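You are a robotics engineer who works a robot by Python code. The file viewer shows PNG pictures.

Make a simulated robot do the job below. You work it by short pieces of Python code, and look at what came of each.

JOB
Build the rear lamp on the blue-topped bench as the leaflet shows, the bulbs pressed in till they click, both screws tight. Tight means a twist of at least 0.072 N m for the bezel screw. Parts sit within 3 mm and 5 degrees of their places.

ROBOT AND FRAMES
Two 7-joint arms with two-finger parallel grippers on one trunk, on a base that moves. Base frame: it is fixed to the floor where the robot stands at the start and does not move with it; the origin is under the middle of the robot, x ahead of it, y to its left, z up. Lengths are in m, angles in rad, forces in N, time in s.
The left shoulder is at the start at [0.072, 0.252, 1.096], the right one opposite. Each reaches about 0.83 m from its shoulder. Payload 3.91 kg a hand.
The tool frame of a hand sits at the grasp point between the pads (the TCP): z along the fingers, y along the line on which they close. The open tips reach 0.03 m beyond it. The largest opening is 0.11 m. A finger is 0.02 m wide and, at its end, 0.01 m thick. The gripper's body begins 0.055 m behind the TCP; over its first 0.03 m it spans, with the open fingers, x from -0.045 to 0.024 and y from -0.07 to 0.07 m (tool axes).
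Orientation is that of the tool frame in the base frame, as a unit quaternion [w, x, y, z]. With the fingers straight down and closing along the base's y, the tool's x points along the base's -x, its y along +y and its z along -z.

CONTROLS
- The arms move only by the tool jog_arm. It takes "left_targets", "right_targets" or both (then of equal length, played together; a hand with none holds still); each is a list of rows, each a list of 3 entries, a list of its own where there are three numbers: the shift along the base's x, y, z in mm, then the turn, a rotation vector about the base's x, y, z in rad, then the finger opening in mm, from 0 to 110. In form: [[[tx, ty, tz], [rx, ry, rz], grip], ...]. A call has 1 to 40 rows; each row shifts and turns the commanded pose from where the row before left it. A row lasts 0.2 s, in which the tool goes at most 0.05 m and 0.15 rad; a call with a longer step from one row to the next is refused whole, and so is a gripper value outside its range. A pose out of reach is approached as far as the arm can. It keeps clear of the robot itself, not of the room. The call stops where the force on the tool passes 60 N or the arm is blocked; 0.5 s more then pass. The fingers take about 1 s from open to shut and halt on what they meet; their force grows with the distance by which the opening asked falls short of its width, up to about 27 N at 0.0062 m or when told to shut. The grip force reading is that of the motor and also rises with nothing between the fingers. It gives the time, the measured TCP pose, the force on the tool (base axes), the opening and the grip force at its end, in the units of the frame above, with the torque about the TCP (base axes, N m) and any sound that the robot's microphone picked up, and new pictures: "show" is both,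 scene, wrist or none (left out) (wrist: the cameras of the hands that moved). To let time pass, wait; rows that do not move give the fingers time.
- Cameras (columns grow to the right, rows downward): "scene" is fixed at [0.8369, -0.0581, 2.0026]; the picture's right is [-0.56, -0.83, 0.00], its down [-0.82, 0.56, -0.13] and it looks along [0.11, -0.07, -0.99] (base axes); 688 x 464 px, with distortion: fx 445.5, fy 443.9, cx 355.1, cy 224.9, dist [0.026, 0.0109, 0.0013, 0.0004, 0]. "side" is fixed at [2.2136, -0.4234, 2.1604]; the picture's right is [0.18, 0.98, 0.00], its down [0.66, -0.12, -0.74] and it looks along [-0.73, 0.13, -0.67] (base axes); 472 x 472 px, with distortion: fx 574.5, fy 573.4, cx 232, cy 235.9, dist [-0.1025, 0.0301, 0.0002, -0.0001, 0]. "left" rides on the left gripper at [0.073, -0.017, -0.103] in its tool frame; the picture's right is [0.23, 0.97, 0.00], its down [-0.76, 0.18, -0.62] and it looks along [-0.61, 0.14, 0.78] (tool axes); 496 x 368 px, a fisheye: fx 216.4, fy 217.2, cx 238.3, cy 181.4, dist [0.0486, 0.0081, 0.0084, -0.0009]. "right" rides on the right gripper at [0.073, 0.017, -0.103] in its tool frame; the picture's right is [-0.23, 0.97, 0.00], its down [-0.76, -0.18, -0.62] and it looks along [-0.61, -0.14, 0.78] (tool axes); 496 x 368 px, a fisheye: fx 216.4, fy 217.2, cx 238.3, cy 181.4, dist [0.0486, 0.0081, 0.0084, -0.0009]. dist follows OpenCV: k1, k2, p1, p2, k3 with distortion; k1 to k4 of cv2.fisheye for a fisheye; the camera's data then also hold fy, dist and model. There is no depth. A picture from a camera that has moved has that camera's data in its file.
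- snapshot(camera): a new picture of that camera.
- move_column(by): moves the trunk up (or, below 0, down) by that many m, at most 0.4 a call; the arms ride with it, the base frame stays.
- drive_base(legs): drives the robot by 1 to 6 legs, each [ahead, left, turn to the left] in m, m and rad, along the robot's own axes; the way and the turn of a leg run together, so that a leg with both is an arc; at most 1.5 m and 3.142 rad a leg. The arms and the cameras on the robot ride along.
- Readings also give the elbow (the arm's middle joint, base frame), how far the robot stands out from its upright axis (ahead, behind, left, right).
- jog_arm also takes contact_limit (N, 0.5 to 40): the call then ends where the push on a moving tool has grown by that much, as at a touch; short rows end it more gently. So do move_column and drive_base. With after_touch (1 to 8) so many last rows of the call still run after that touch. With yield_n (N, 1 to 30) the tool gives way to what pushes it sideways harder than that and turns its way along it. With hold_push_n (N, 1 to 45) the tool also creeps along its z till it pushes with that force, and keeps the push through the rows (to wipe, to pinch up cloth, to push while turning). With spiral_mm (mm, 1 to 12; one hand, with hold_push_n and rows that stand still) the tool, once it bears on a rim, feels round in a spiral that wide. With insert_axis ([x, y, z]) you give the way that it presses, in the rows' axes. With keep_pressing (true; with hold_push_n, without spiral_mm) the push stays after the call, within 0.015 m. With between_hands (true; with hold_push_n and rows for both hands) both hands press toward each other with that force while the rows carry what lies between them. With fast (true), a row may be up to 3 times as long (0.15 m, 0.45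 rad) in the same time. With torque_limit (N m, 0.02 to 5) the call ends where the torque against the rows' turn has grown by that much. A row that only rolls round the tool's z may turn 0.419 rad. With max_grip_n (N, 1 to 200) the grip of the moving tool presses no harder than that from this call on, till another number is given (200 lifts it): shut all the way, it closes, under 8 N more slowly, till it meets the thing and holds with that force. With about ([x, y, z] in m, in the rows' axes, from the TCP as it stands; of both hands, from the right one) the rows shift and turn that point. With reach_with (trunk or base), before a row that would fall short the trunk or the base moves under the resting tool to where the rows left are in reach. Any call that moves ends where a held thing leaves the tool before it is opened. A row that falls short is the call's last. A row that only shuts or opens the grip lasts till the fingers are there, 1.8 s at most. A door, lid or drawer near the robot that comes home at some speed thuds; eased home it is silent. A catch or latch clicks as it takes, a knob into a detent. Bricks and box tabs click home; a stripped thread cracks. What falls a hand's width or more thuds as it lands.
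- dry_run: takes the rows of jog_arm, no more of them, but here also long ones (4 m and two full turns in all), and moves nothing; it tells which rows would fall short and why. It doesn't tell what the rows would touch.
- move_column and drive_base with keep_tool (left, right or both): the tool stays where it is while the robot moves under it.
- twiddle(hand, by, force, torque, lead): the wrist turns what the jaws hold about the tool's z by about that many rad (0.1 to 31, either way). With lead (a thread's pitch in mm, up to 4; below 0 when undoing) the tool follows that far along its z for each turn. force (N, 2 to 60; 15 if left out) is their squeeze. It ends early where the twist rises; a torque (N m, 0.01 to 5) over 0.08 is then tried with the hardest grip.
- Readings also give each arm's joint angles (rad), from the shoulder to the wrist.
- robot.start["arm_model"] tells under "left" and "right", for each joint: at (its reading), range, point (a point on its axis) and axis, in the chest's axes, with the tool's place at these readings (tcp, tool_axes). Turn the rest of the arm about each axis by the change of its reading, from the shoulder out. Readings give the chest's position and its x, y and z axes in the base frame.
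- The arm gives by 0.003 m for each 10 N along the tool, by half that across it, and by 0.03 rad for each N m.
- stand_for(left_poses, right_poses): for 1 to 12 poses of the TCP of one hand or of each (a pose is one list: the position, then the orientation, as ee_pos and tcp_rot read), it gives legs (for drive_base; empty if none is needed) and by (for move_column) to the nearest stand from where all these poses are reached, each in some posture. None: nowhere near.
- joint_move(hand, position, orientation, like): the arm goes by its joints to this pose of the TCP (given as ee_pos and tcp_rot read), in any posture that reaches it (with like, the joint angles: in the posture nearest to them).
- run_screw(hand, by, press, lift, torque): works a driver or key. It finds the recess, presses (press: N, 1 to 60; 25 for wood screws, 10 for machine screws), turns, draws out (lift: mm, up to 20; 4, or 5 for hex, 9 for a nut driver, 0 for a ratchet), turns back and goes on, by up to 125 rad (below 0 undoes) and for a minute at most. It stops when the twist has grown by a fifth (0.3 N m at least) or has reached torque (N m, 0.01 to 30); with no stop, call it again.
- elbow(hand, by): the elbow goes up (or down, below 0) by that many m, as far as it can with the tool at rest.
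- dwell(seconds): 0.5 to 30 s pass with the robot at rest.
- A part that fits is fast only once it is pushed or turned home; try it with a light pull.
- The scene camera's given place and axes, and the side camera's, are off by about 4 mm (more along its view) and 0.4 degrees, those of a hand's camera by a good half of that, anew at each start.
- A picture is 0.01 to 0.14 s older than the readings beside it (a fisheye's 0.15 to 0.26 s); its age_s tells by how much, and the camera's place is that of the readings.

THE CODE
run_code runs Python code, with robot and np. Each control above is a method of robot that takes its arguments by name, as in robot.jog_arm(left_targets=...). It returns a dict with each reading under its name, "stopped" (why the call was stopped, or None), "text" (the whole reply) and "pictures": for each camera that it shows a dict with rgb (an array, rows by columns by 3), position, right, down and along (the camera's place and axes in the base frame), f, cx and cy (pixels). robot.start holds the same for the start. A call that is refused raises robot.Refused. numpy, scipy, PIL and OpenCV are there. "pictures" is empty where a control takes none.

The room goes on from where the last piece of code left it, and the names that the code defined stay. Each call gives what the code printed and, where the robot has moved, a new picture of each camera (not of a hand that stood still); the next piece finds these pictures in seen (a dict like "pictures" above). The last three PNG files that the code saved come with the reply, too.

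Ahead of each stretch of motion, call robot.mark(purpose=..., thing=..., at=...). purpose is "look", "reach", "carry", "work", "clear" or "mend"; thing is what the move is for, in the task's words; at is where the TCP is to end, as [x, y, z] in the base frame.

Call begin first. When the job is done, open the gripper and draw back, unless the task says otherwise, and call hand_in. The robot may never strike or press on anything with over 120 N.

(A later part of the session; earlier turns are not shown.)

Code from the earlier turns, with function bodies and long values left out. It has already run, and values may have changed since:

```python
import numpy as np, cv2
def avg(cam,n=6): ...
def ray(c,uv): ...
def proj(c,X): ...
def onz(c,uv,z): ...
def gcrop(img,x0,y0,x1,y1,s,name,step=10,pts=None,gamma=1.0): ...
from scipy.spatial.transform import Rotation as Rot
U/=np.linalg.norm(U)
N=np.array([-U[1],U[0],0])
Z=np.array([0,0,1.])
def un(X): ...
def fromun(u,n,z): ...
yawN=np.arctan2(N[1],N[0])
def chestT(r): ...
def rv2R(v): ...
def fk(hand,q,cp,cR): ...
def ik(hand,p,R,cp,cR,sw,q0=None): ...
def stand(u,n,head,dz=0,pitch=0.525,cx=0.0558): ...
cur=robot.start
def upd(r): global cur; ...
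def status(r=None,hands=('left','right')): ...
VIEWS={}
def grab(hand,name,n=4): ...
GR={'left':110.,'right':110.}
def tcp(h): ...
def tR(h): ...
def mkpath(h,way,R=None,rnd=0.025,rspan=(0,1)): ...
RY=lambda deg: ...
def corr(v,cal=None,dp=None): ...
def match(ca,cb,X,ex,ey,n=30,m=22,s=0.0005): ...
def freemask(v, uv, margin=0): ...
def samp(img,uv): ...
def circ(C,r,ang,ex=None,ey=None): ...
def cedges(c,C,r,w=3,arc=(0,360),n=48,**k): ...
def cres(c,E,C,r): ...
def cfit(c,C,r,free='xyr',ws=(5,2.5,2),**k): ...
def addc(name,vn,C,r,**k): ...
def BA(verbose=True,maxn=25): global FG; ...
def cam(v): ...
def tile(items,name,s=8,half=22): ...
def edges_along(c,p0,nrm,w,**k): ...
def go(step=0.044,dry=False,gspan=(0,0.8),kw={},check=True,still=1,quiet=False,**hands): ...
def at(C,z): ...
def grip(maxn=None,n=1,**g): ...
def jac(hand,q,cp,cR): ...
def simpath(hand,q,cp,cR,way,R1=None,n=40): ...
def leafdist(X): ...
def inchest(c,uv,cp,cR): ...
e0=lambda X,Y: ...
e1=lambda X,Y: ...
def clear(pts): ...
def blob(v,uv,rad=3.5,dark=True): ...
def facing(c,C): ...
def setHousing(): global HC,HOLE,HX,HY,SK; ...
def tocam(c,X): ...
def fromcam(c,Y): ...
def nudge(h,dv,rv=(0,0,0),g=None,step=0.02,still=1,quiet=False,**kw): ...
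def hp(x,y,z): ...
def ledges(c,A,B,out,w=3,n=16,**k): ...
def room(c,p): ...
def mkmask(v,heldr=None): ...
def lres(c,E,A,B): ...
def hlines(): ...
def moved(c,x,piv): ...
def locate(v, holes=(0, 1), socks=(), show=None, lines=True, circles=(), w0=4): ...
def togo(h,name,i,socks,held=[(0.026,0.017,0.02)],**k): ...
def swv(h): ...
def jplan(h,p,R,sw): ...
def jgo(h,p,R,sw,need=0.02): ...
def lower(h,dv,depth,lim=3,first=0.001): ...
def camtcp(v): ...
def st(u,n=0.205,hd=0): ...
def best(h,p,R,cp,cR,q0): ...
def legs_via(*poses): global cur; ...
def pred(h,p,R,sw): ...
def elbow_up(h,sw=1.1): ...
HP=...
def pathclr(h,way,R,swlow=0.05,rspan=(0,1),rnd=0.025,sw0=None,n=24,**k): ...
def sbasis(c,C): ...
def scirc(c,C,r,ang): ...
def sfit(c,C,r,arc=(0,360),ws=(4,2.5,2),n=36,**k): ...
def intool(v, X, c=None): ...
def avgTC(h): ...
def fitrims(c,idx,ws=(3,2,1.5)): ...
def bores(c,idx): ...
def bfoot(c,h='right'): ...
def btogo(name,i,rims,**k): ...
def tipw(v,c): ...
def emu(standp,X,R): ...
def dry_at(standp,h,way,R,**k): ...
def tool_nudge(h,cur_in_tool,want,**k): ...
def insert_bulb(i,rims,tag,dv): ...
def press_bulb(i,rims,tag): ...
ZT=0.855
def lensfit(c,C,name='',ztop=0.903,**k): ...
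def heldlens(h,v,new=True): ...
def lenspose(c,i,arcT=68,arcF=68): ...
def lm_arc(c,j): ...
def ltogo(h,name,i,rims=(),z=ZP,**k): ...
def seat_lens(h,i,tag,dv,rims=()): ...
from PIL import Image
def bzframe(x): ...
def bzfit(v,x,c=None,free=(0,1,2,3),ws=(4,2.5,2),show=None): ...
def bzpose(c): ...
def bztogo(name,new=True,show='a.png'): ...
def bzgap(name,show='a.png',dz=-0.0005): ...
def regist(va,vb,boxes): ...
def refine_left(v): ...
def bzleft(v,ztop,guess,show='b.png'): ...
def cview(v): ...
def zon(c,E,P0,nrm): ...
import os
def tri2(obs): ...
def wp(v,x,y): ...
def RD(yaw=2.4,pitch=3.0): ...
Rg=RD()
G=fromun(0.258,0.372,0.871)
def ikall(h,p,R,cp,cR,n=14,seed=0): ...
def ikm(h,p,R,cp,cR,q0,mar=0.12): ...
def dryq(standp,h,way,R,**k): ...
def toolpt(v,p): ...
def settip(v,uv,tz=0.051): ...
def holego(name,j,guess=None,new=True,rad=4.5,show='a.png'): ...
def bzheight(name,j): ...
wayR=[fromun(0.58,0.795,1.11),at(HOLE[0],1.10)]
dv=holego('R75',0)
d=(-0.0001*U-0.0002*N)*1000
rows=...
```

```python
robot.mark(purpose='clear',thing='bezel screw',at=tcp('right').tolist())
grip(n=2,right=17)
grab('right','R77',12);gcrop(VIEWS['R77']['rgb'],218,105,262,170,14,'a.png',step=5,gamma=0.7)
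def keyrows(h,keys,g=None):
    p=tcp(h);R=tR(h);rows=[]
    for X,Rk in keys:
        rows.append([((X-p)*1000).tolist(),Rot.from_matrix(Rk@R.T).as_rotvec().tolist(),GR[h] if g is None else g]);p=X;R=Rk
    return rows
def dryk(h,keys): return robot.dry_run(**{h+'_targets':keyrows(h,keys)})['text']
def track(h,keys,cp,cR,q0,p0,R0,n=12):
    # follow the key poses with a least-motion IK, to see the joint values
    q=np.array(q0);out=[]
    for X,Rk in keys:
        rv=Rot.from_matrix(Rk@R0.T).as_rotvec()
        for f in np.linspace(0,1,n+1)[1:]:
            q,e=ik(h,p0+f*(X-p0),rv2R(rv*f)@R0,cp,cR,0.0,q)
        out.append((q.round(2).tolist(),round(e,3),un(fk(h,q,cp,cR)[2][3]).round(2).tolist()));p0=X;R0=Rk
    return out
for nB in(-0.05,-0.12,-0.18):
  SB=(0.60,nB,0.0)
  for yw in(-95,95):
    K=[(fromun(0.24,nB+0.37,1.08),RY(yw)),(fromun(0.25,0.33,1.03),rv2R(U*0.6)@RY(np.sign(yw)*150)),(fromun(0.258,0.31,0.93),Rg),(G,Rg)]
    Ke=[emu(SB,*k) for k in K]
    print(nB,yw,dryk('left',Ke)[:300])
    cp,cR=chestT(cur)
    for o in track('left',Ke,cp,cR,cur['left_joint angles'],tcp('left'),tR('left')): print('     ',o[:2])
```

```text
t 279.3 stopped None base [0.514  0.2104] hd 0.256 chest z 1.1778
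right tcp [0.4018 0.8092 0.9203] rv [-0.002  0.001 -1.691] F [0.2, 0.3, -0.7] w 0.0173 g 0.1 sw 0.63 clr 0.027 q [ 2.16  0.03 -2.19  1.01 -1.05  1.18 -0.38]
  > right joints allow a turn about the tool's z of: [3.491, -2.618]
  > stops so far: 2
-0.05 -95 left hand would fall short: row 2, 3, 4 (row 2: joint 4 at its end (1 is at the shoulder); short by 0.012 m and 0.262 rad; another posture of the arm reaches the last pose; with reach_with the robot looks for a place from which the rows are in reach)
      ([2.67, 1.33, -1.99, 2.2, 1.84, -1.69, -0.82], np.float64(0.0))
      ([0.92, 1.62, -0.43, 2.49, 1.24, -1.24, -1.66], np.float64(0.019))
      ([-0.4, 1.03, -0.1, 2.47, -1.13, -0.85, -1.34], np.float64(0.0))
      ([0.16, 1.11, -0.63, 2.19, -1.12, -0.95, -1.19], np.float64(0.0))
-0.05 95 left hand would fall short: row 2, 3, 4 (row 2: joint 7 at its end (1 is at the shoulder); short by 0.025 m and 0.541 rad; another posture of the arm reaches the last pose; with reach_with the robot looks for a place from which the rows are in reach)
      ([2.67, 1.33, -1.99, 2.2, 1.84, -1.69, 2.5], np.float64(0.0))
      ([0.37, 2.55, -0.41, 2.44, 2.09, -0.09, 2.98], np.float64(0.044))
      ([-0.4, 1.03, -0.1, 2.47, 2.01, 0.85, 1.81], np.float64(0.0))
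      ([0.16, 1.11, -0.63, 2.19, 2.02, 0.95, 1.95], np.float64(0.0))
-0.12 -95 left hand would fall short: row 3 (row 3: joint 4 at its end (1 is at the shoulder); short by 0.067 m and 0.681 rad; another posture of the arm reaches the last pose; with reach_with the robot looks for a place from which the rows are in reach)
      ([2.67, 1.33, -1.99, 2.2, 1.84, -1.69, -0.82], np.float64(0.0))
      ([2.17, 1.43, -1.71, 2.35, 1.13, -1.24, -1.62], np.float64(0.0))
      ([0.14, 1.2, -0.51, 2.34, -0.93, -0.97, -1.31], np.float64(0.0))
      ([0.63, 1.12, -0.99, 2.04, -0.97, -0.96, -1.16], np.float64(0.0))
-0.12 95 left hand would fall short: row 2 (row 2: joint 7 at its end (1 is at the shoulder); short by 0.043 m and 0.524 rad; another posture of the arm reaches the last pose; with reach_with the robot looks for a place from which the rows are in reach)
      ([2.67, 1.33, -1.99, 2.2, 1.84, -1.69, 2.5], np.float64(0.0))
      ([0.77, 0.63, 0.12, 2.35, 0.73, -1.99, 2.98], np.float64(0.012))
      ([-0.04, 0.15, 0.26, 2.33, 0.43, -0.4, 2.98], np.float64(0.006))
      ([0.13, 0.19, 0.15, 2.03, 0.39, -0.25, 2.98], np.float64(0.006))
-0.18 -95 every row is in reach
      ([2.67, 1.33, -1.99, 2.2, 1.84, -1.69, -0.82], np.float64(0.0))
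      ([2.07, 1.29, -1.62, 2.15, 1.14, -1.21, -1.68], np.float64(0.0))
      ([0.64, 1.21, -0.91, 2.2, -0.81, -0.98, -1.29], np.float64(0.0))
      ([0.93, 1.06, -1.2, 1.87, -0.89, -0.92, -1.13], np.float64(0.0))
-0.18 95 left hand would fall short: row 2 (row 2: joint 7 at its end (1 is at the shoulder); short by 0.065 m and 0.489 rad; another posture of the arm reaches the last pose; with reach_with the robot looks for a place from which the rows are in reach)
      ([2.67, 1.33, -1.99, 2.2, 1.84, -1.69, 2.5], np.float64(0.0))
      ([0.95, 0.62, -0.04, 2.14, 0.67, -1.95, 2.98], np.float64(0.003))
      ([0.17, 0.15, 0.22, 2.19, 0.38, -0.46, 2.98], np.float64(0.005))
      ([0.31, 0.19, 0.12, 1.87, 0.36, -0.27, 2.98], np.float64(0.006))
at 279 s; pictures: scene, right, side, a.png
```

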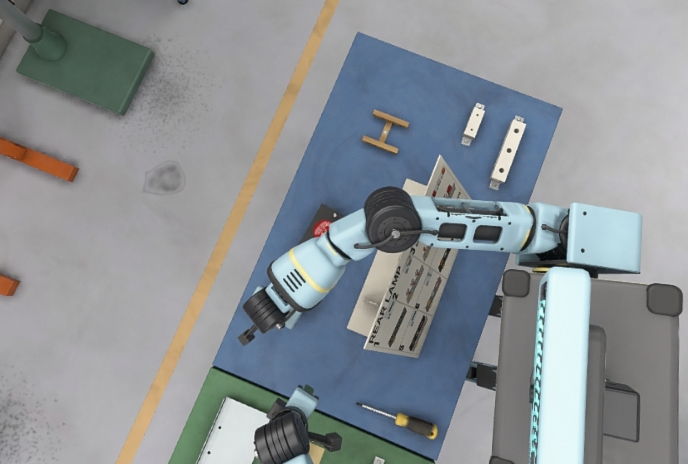

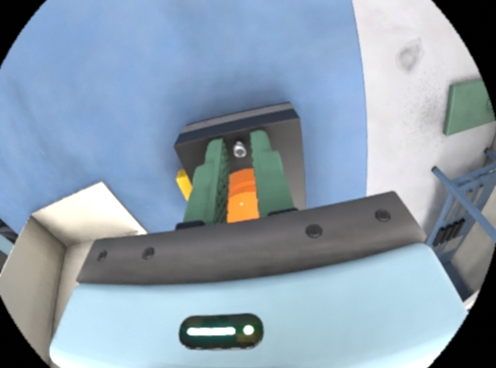

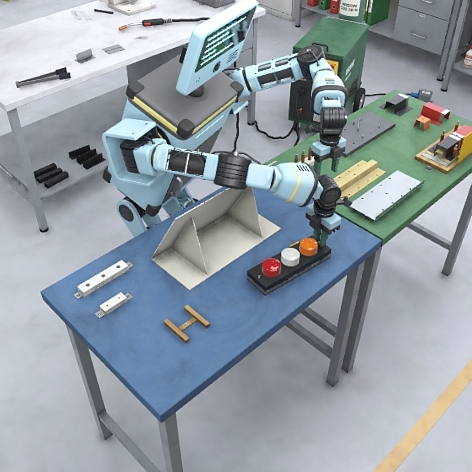

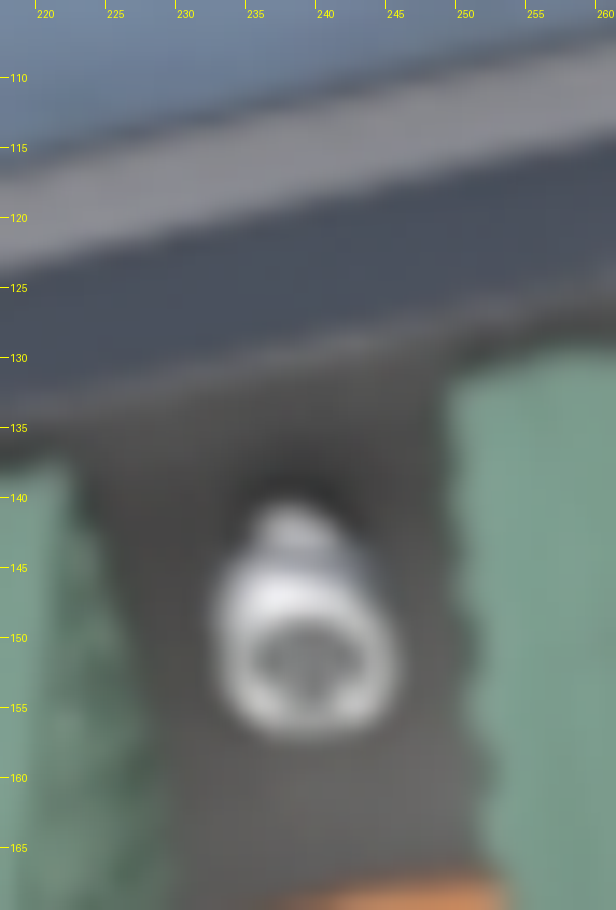

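```python
D=avg('side',8);VIEWS['D4']=dict(D,hand='side');cd=corr(VIEWS['D4'])
for nm,p,z in [('white leg foot',(43,231),0),('white top corner',(8,109),0.85),('white edge mid',(130,65),0.85),('white far corner',(264,10),0.85),('welder front-left foot',(294,135),0),('cable',(245,150),0.0),('cable2',(298,140),0.0)]:
    print(nm,un(onz(cd,p,z)).round(2))
pts=[]
for a in np.linspace(0,2*np.pi,60): pts.append(fromun(0.60+0.32*np.cos(a),-0.16+0.32*np.sin(a),0))
for a in np.linspace(0,2*np.pi,60): pts.append(fromun(0.514+0.32*np.cos(a),0.21+0.32*np.sin(a),0))
gcrop(D['rgb'],0,0,360,300,3.5,'a.png',step=20,pts=proj(cd,np.array(pts)))
gcrop(VIEWS['D0']['rgb'],0,0,360,300,3.5,'b.png',step=20,pts=proj(cd,np.array(pts)))
print(robot.start['text'][:1500])
```

```text
white leg foot [ 0.64 -0.92  0.  ]
white top corner [ 0.68 -0.81  0.85]
white edge mid [-0.   -0.79  0.85]
white far corner [-1.1  -0.86  0.85]
welder front-left foot [-1.19 -0.61  0.  ]
cable [-0.8  -0.71  0.  ]
cable2 [-1.16 -0.54  0.  ]
time: 0.0
left_ee_pos: [0.4345, 0.2322, 1.0814]
left_tcp_rot: [-0.001, 0.0, 1.0, -0.001]
left_wrist_force: [0.9, 0.6, -0.4]
left_torque: [0.02, -0.01, -0.02]
left_gripper_width: 0.1101
left_grip_force: 0.1
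left_joint angles: [2.403, 0.878, -1.393, 1.976, 1.929, -1.862, 1.169]
left_elbow: [0.2924, 0.4876, 1.1715]
right_ee_pos: [0.2654, -0.1358, 1.1253]
right_tcp_rot: [0.001, 0.001, 1.0, 0.0]
right_wrist_force: [0.2, -0.5, -0.6]
right_torque: [0.02, 0.0, 0.0]
right_gripper_width: 0.1102
right_grip_force: 0.0
right_joint angles: [2.264, 0.485, -0.848, 2.309, -0.864, 2.011, -1.096]
right_elbow: [0.3683, -0.3844, 1.167]
trunk travel left (down, up): [-0.36, 0.154]
robot x, y, heading: [-0.0013, -0.0021, 0.0]
stands out: [0.483, 0.304, 0.558, 0.463]
chest position: [0.0545, -0.0003, 1.1058]
chest axes: [[0.8654, 0.0, -0.501], [0.0, 1.0, 0.0], [0.501, 0.0, 0.8654]]
at 279 s; pictures: a.png, b.png
```

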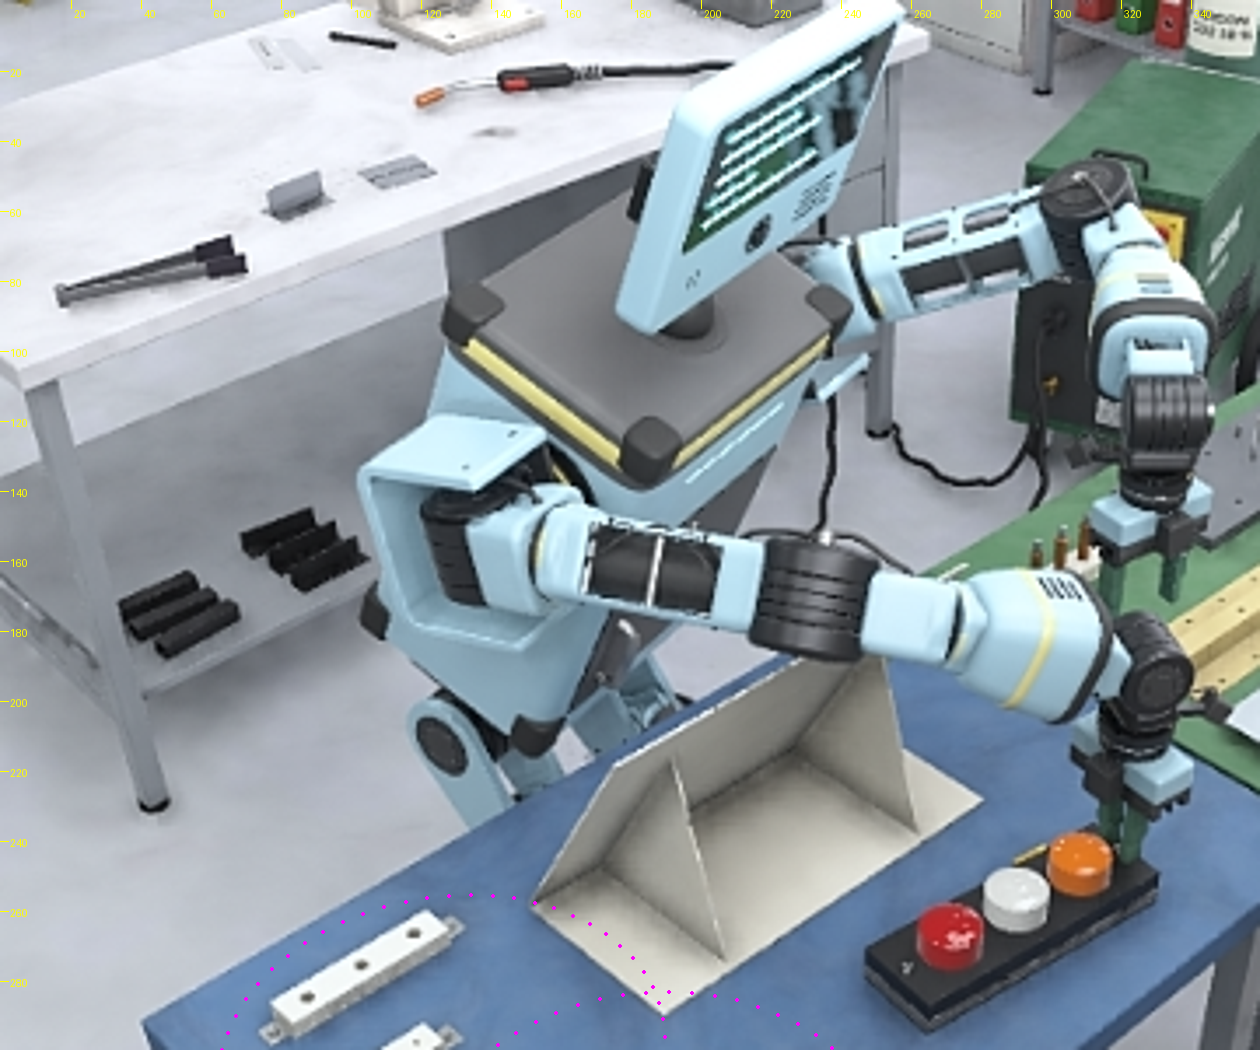

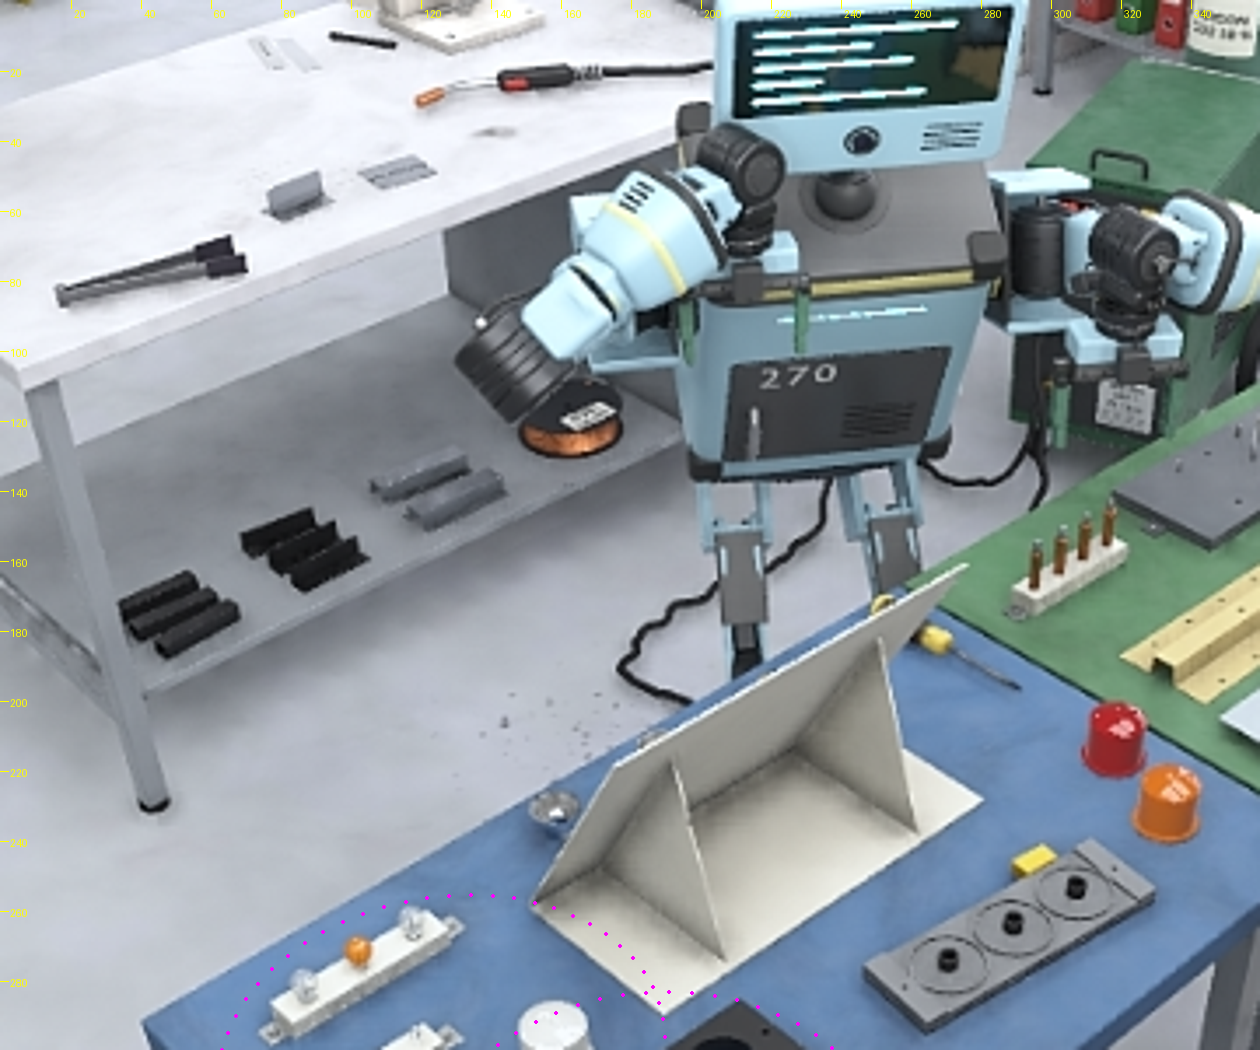

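```python
SB=(0.60,-0.16,0.0)
PL,RL=emu(SB,fromun(0.25,0.34,1.05),RY(-130));print(un(PL))
pre=fromun(0.2595,0.325,0.915)
Ke=[(PL,RL)]+[emu(SB,*k) for k in [(pre,Rg),(G,Rg)]]
print(dryk('left',Ke))
cp,cR=chestT(cur)
for o in track('left',Ke,cp,cR,cur['left_joint angles'],tcp('left'),tR('left')): print('     ',o)
wayR=[at(tcp('right'),1.02),fromun(0.44,0.805,1.10),fromun(0.62,0.795,1.11),fromun(0.80,0.77,1.11),fromun(0.92,0.68,1.10)]
pathclr('right',wayR,RY(-60),rspan=(0.3,1),rnd=0.04,swlow=0.1,n=40)
go(left=dict(way=[PL],R=RL,g=52),right=dict(way=wayR,R=RY(-60),rspan=(0.3,1),rnd=0.04),dry=True)
```

```text
[0.0489 0.6057 1.05  ]
every row is in reach
      ([2.19, 1.05, -1.64, 1.74, 1.69, -1.66, -1.57], np.float64(0.0), [-0.06, 0.32, 1.21])
      ([0.61, 1.19, -0.91, 2.18, -0.86, -0.98, -1.26], np.float64(0.0), [-0.05, 0.17, 1.03])
      ([0.84, 1.08, -1.14, 1.93, -0.91, -0.94, -1.14], np.float64(0.0), [-0.04, 0.22, 1.01])
arm clr 0.026 at [0.4  0.81 0.92] hand clr 0.063 ik err 0.001
19 rows: every row is in reach
at 279 s; pictures: scene, side
```

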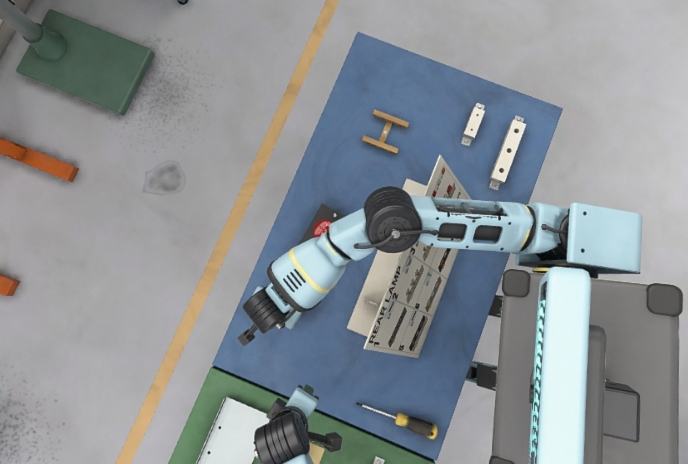

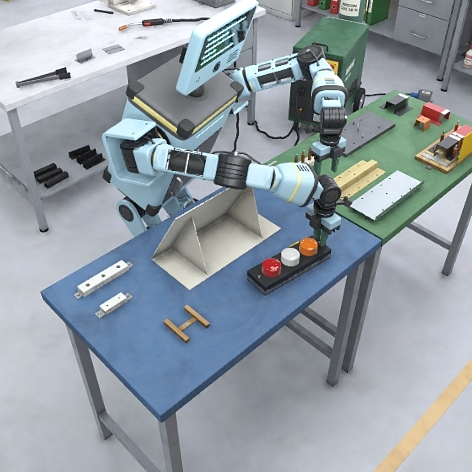

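```python
robot.mark(purpose='clear',thing='bezel screw',at=wayR[-1].tolist())
go(left=dict(way=[PL],R=RL,g=52),right=dict(way=wayR,R=RY(-60),rspan=(0.3,1),rnd=0.04),still=0)
for f in np.linspace(0,1,6):
    sp=np.array([0.514,0.2104,0.256])*(1-f)+np.array(SB)*f;cp,cR=stand(sp[0],sp[1],yawN+sp[2],0.068,0.418,0.037)
    o=[]
    for h in('left','right'):
        a=fk(h,np.array(cur[h+'_joint angles']),cp,cR);o+=[un(a[0]).round(2),round(clear(a[2]),3),leafdist(a[0]+HP@a[1].T).min().round(3)]
    print(*o)
print(legs_via(SB))
```

```text
t 283.4 stopped None base [0.514  0.2104] hd 0.256 chest z 1.1778
left tcp [0.0485 0.6059 1.0501] rv [-0.001  0.005 -2.011] F [-0.1, -0.5, -0.1] w 0.0524 g 0.0 sw 0.13 clr 0.329 q [ 2.37  1.03 -1.88  1.74  1.77 -1.56 -1.58]
right tcp [0.9197 0.6788 1.099 ] rv [-0.001  0.003 -1.046] F [-0.1, -0.3, -0.6] w 0.0173 g 0.0 sw -0.28 clr 0.125 q [ 2.75  1.62 -1.95  1.96 -1.45  1.95 -1.47]
  > left joints allow a turn about the tool's z of: [1.396, -4.712]
  > right joints allow a turn about the tool's z of: [4.363, -1.396]
  > stops so far: 2
[0.05 0.6  1.04] 0.327 0.287 [0.92 0.68 1.09] 0.119 0.075
[0.09 0.55 1.04] 0.295 0.245 [0.96 0.58 1.09] 0.162 0.086
[0.13 0.5  1.04] 0.271 0.208 [1.   0.48 1.09] 0.22 0.133
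[0.17 0.45 1.04] 0.259 0.187 [1.04 0.38 1.09] 0.297 0.206
[0.21 0.39 1.04] 0.262 0.176 [1.08 0.29 1.09] 0.386 0.29
[0.25 0.34 1.04] 0.278 0.182 [1.11 0.19 1.09] 0.478 0.377
[[-0.3794259547784423, -0.03817698765739625, -0.25572008087440534]]
at 283 s; pictures: scene, right, left, side
```

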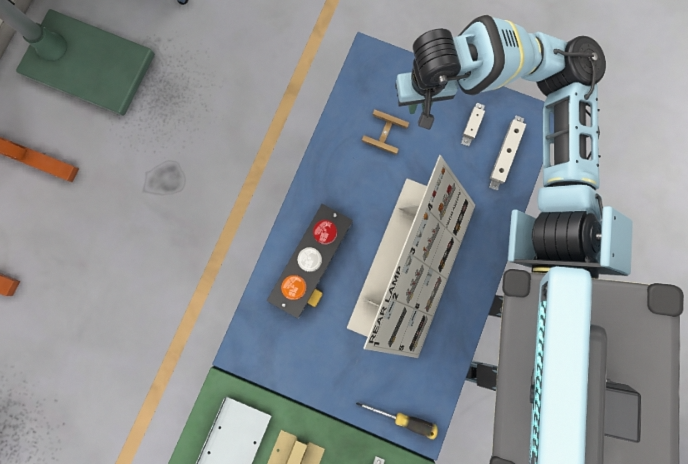

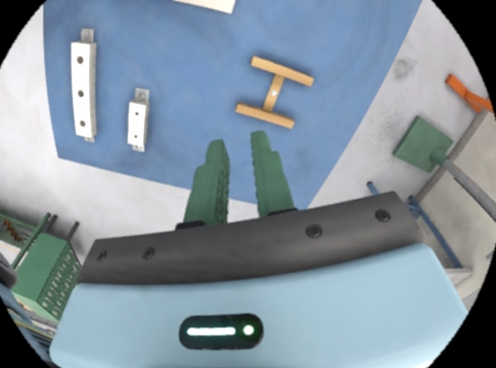

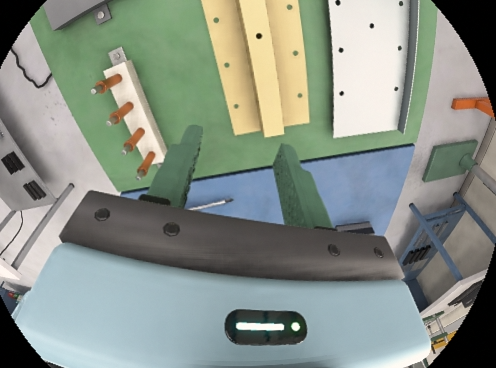

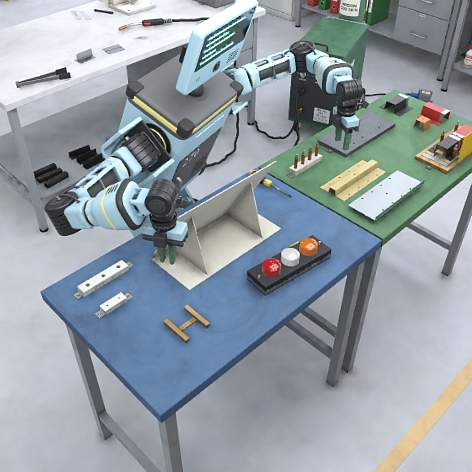

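```python
grab('left','L37',6)
robot.mark(purpose='reach',thing='screwdriver',at=fromun(0.25,0.34,1.05).tolist())
upd(robot.drive_base(legs=legs_via(SB)));status()
grab('left','L38',8);Image.fromarray(VIEWS['L38']['rgb'].astype(np.uint8)).resize((992,736)).save('a.png')
```

```text
t 286.2 stopped None base [ 0.6016 -0.1634] hd 0.001 chest z 1.178
left tcp [0.2505 0.3369 1.0516] rv [-0.001  0.006 -2.262] F [0.0, 0.2, 0.2] w 0.0524 g 0.1 sw 0.13 clr 0.281 q [ 2.37  1.03 -1.88  1.74  1.77 -1.56 -1.58]
right tcp [1.1135 0.1889 1.0974] rv [-0.003 -0.001 -1.301] F [-0.3, 0.4, -0.5] w 0.0173 g 0.1 sw -0.27 clr 0.480 q [ 2.75  1.62 -1.95  1.95 -1.45  1.95 -1.47]
  > stops so far: 2
at 286 s; pictures: scene, right, left, side, a.png
```

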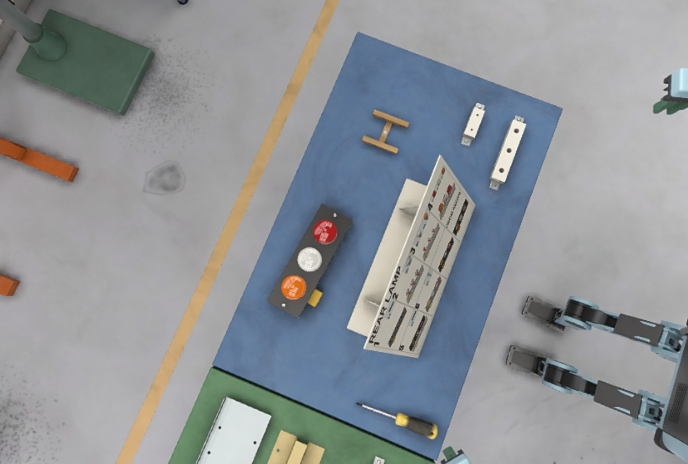

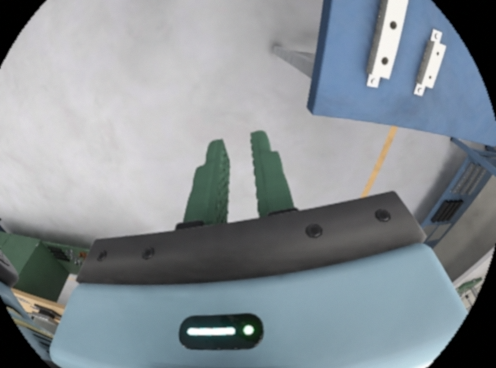

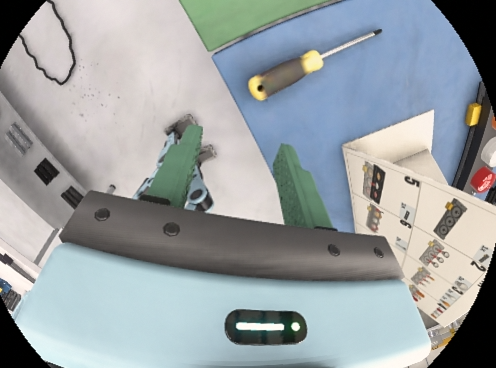

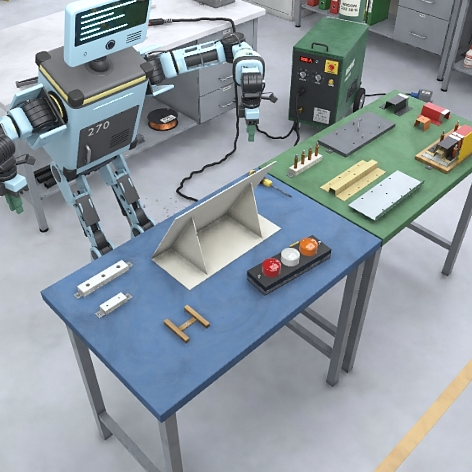

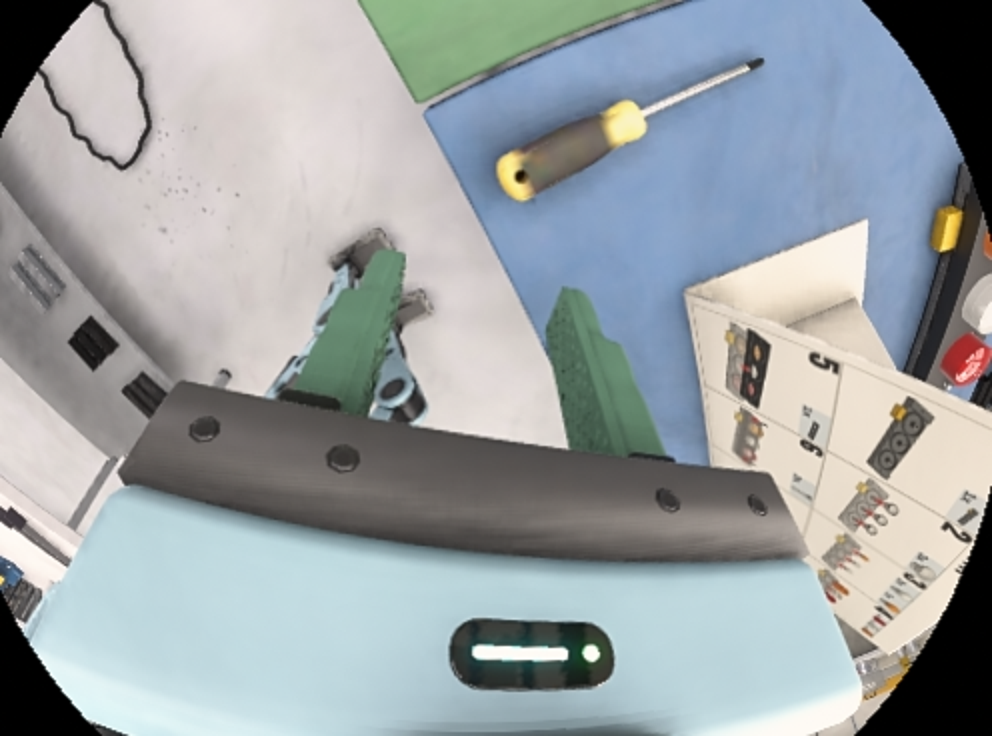

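```python
VIEWS['D5']=dict(avg('side',24),hand='side');VIEWS['S3']=dict(avg('scene',24),hand='scene')
ims=[]
for v,hw,s in(('L38',75,6),('R74',45,10),('L37',45,10),('D5',22.5,20)):
    c=corr(VIEWS[v]);P=np.array([fromun(0.2505,0.552,0.860),fromun(0.2548,0.452,0.8675),fromun(0.259,0.349,0.870)]);p=proj(c,P);m=p[[0,2]].mean(0) if v!='L37' else p[0]-[20,0]
    x0,y0=int(max(0,m[0]-hw)),int(max(0,m[1]-hw*2/3));gcrop(VIEWS[v]['rgb'],x0,y0,x0+int(2*hw),y0+int(hw*4/3),s,'t.png',pts=p,gamma=0.8);ims.append(np.array(Image.open('t.png')))
os.remove('t.png');Image.fromarray(np.vstack([np.hstack(ims[:2]),np.hstack(ims[2:])])).save('a.png')
```

```text
at 286 s; pictures: a.png
```

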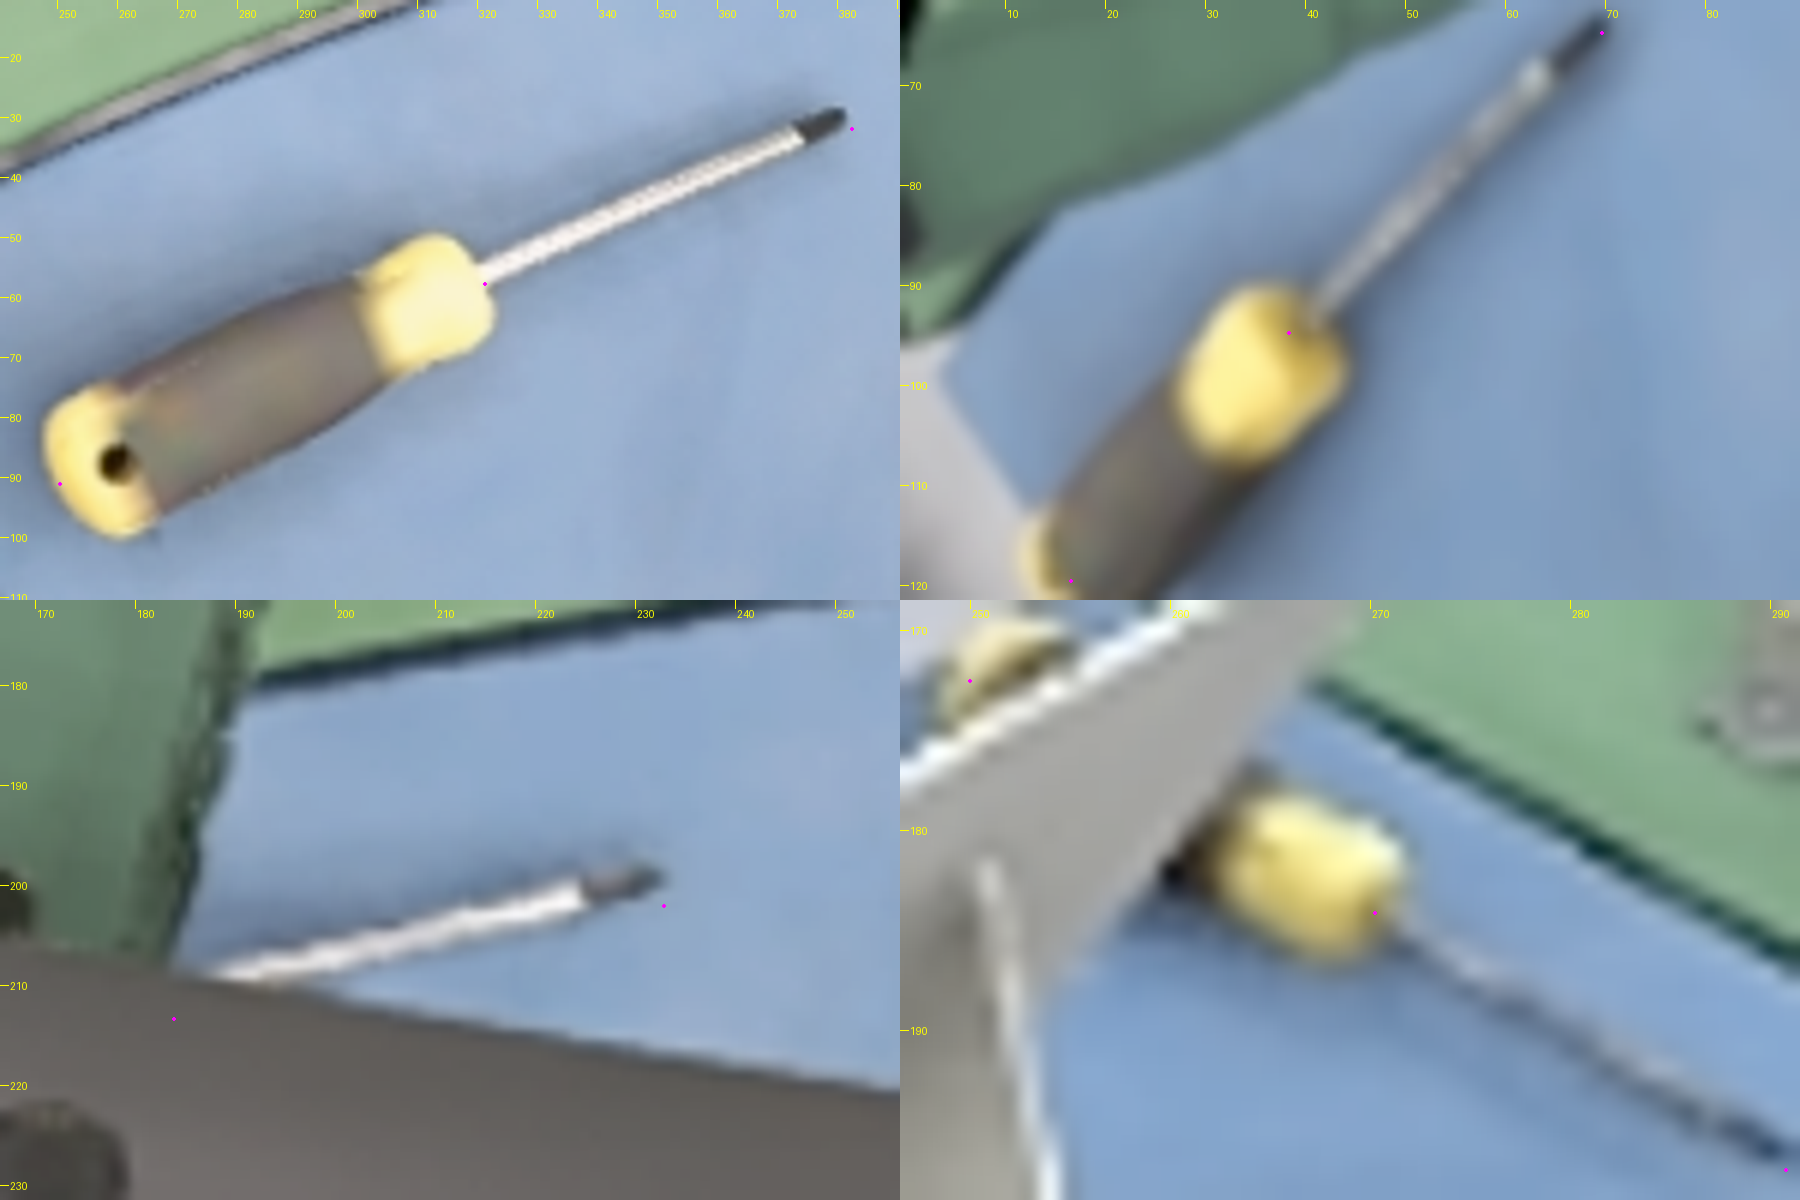

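```python
def centreline(c,A,B,t0,t1,n=24,w=5,chan=(1,0,-0.6)):
    t=np.linspace(t0,t1,n)[:,None];X=A+t*(B-A);p0=proj(c,X);tg=proj(c,X+1e-3*(B-A))-p0;nr=np.c_[tg[:,1],-tg[:,0]];nr/=np.linalg.norm(nr,axis=1)[:,None]
    s=np.arange(-w,w+.01,.25);out=[]
    for p,e in zip(p0,nr):
        for it in range(3):
            I=samp(c['rgb'],p+s[:,None]*e)@np.array(chan,float);bg=np.interp(s,[s[0],s[-1]],[I[:3].mean(),I[-3:].mean()]);d=I-bg;wv=np.clip(d-0.4*d.max(),0,None)
            if wv.sum()<=0: break
            p=p+e*(wv@s)/wv.sum()
        out.append(p)
    return np.array(out)
A=fromun(0.2548,0.452,0.8675);B=fromun(0.2505,0.552,0.860);LN={}
for v,t0,t1,w in(('L38',0.06,0.8,6),('L37',0.25,0.78,6),('R74',0.15,0.75,4),('D5',0.15,0.75,3),('L1',0.08,0.8,5),('L2',0.08,0.8,5),('S3',0.08,0.8,3.5),('L13',0.08,0.7,6)):
    c=corr(VIEWS[v]);E=centreline(c,A,B,t0,t1,w=w,chan=(1,0,-1) if v in('D5','R74') else (1,0,-0.6));d=ray(c,E);nn=np.linalg.svd(d)[2][2];LN[v]=(nn,c['position']);print(v,un(nn).round(3),((d@nn)*c['f']).std().round(2))
M=np.array([LN[v][0] for v in LN]);dd=np.linalg.svd(M)[2][2];dd*=np.sign(dd@N);print('dir',un(dd),'res',(M@dd).round(4),'yaw',np.degrees(np.arctan2(-dd@U,dd@N)),'pitch',np.degrees(-dd[2]))
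for n0 in(0.50,):
    sol=np.linalg.lstsq(np.array([[LN[v][0]@U,LN[v][0][2]] for v in LN]),np.array([LN[v][0]@(LN[v][1]-n0*N) for v in LN]),rcond=None);print('at n',n0,sol[0],[(v,round(LN[v][0]@(fromun(sol[0][0],n0,sol[0][1])-LN[v][1])*1e3,1)) for v in LN])
```

```text
L38 [-0.965 -0.069 -0.253] 0.06
L37 [-0.746 -0.084 -0.661] 0.1
R74 [ 0.96   0.044 -0.277] 0.04
D5 [-0.699  0.001  0.715] 0.03
L1 [-0.979 -0.042  0.202] 0.05
L2 [-0.924 -0.025  0.381] 0.05
S3 [ 0.972  0.049 -0.231] 0.06
L13 [0.994 0.059 0.092] 0.11
dir [-0.0575  0.9966 -0.0586] res [ 0.0012 -0.0023  0.0051 -0.0011  0.0027  0.0059  0.0062 -0.0042] yaw 3.301204657609606 pitch 3.3552749438325957
at n 0.5 [0.2516 0.8595] [('L38', np.float64(-0.1)), ('L37', np.float64(-1.4)), ('R74', np.float64(0.0)), ('D5', np.float64(-2.8)), ('L1', np.float64(0.5)), ('L2', np.float64(3.5)), ('S3', np.float64(1.3)), ('L13', np.float64(-0.7))]
at 286 s; pictures: none, as the robot has not moved
```

```python
c=corr(VIEWS['L38'])
E=ledges(c,fromun(0.215,0.322,ZT),fromun(0.34,0.322,ZT),-N,7,14,chan=[1,0,-1],sign=1,mode='max');print(np.array([un(x) for x in onz(c,E,ZT)])[::3,:2].round(4).tolist())
print('butt',un(onz(c,[248.6,90.5],0.871)),'tip',un(onz(c,[381.5,29.6],0.858)),'collar',un(onz(c,[320.3,56.3],0.866)))
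Rg=RD(3.3,3.4);G=fromun(0.259,0.371,0.870)
pre=G-0.04*Rg[:,2]+0.04*Z
way=[fromun(0.258,0.335,0.97),pre]
go(left=dict(way=way,R=Rg,rspan=(0,0.9)),dry=True)
p=mkpath('left',way,Rg,0.025,(0,0.9));R0=tR('left');low=[]
for f in np.linspace(0,1,11):
    X=p['X'][int(f*399)];Rr=rv2R(p['rv']*np.clip(f/0.9,0,1))@R0;Q=X+HP@Rr.T;i=Q[:,2].argmin();over=Q[Q@N>0.315];low.append((round(Q[i,2],3),round(over[:,2].min(),3)))
print(low)
```

```text
[[0.215, 0.322], [0.2439, 0.3219], [0.2727, 0.3217], [0.3016, 0.3215], [0.3304, 0.3216]]
butt [0.2567 0.3472 0.871 ] tip [0.2474 0.5524 0.858 ] collar [0.2529 0.4518 0.866 ]
18 rows: every row is in reach
[(np.float64(1.002), np.float64(1.002)), (np.float64(0.989), np.float64(0.989)), (np.float64(0.971), np.float64(0.977)), (np.float64(0.954), np.float64(0.967)), (np.float64(0.939), np.float64(0.939)), (np.float64(0.926), np.float64(0.926)), (np.float64(0.915), np.float64(0.915)), (np.float64(0.906), np.float64(0.906)), (np.float64(0.899), np.float64(0.899)), (np.float64(0.885), np.float64(0.894)), (np.float64(0.871), np.float64(0.88))]
at 286 s; pictures: scene, side
```

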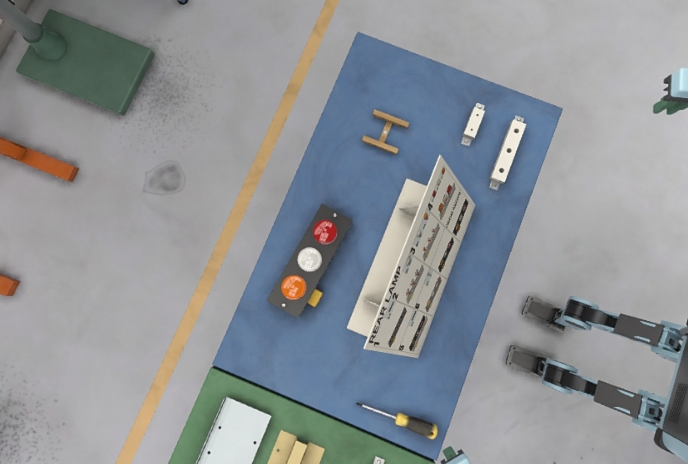

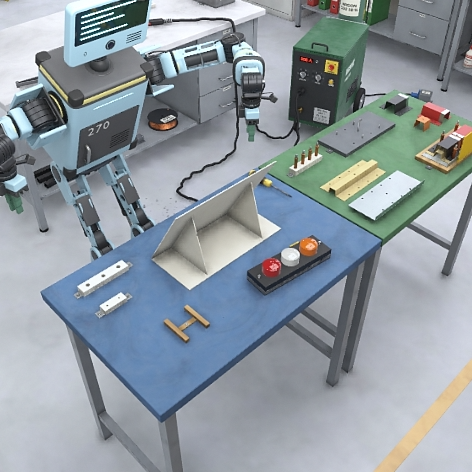

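```python
robot.mark(purpose='reach',thing='screwdriver',at=pre.tolist())
go(left=dict(way=way,R=Rg,rspan=(0,0.9)),still=3)
print(un(cur['left_elbow']),(Rot.from_matrix(tR('left')@Rg.T).as_rotvec()))
grab('left','L39',10);Image.fromarray(VIEWS['L39']['rgb'].astype(np.uint8)).resize((992,736)).save('a.png')
c=corr(VIEWS['L39']);P=np.array([fromun(0.2474,0.5524,0.858),fromun(0.2529,0.4518,0.866),fromun(0.2575,0.3472,0.871)])
gcrop(VIEWS['L39']['rgb'],180,130,300,290,7,'b.png',pts=proj(c,P),gamma=0.8)
```

```text
t 290.2 stopped None base [ 0.6017 -0.1636] hd 0.001 chest z 1.1768
left tcp [0.2611 0.331  0.9115] rv [-0.063  2.122 -2.254] F [-0.6, 0.6, -0.2] w 0.0524 g 0.1 sw 0.44 clr 0.292 q [ 1.72  1.17 -2.17  2.15 -0.76 -1.3  -0.96]
  > left joints allow a turn about the tool's z of: [2.094, -4.189]
  > stops so far: 2
[0.0545 0.036  1.1123] [-0.0023 -0.0004  0.0035]
at 290 s; pictures: scene, left, side, a.png, b.png
```

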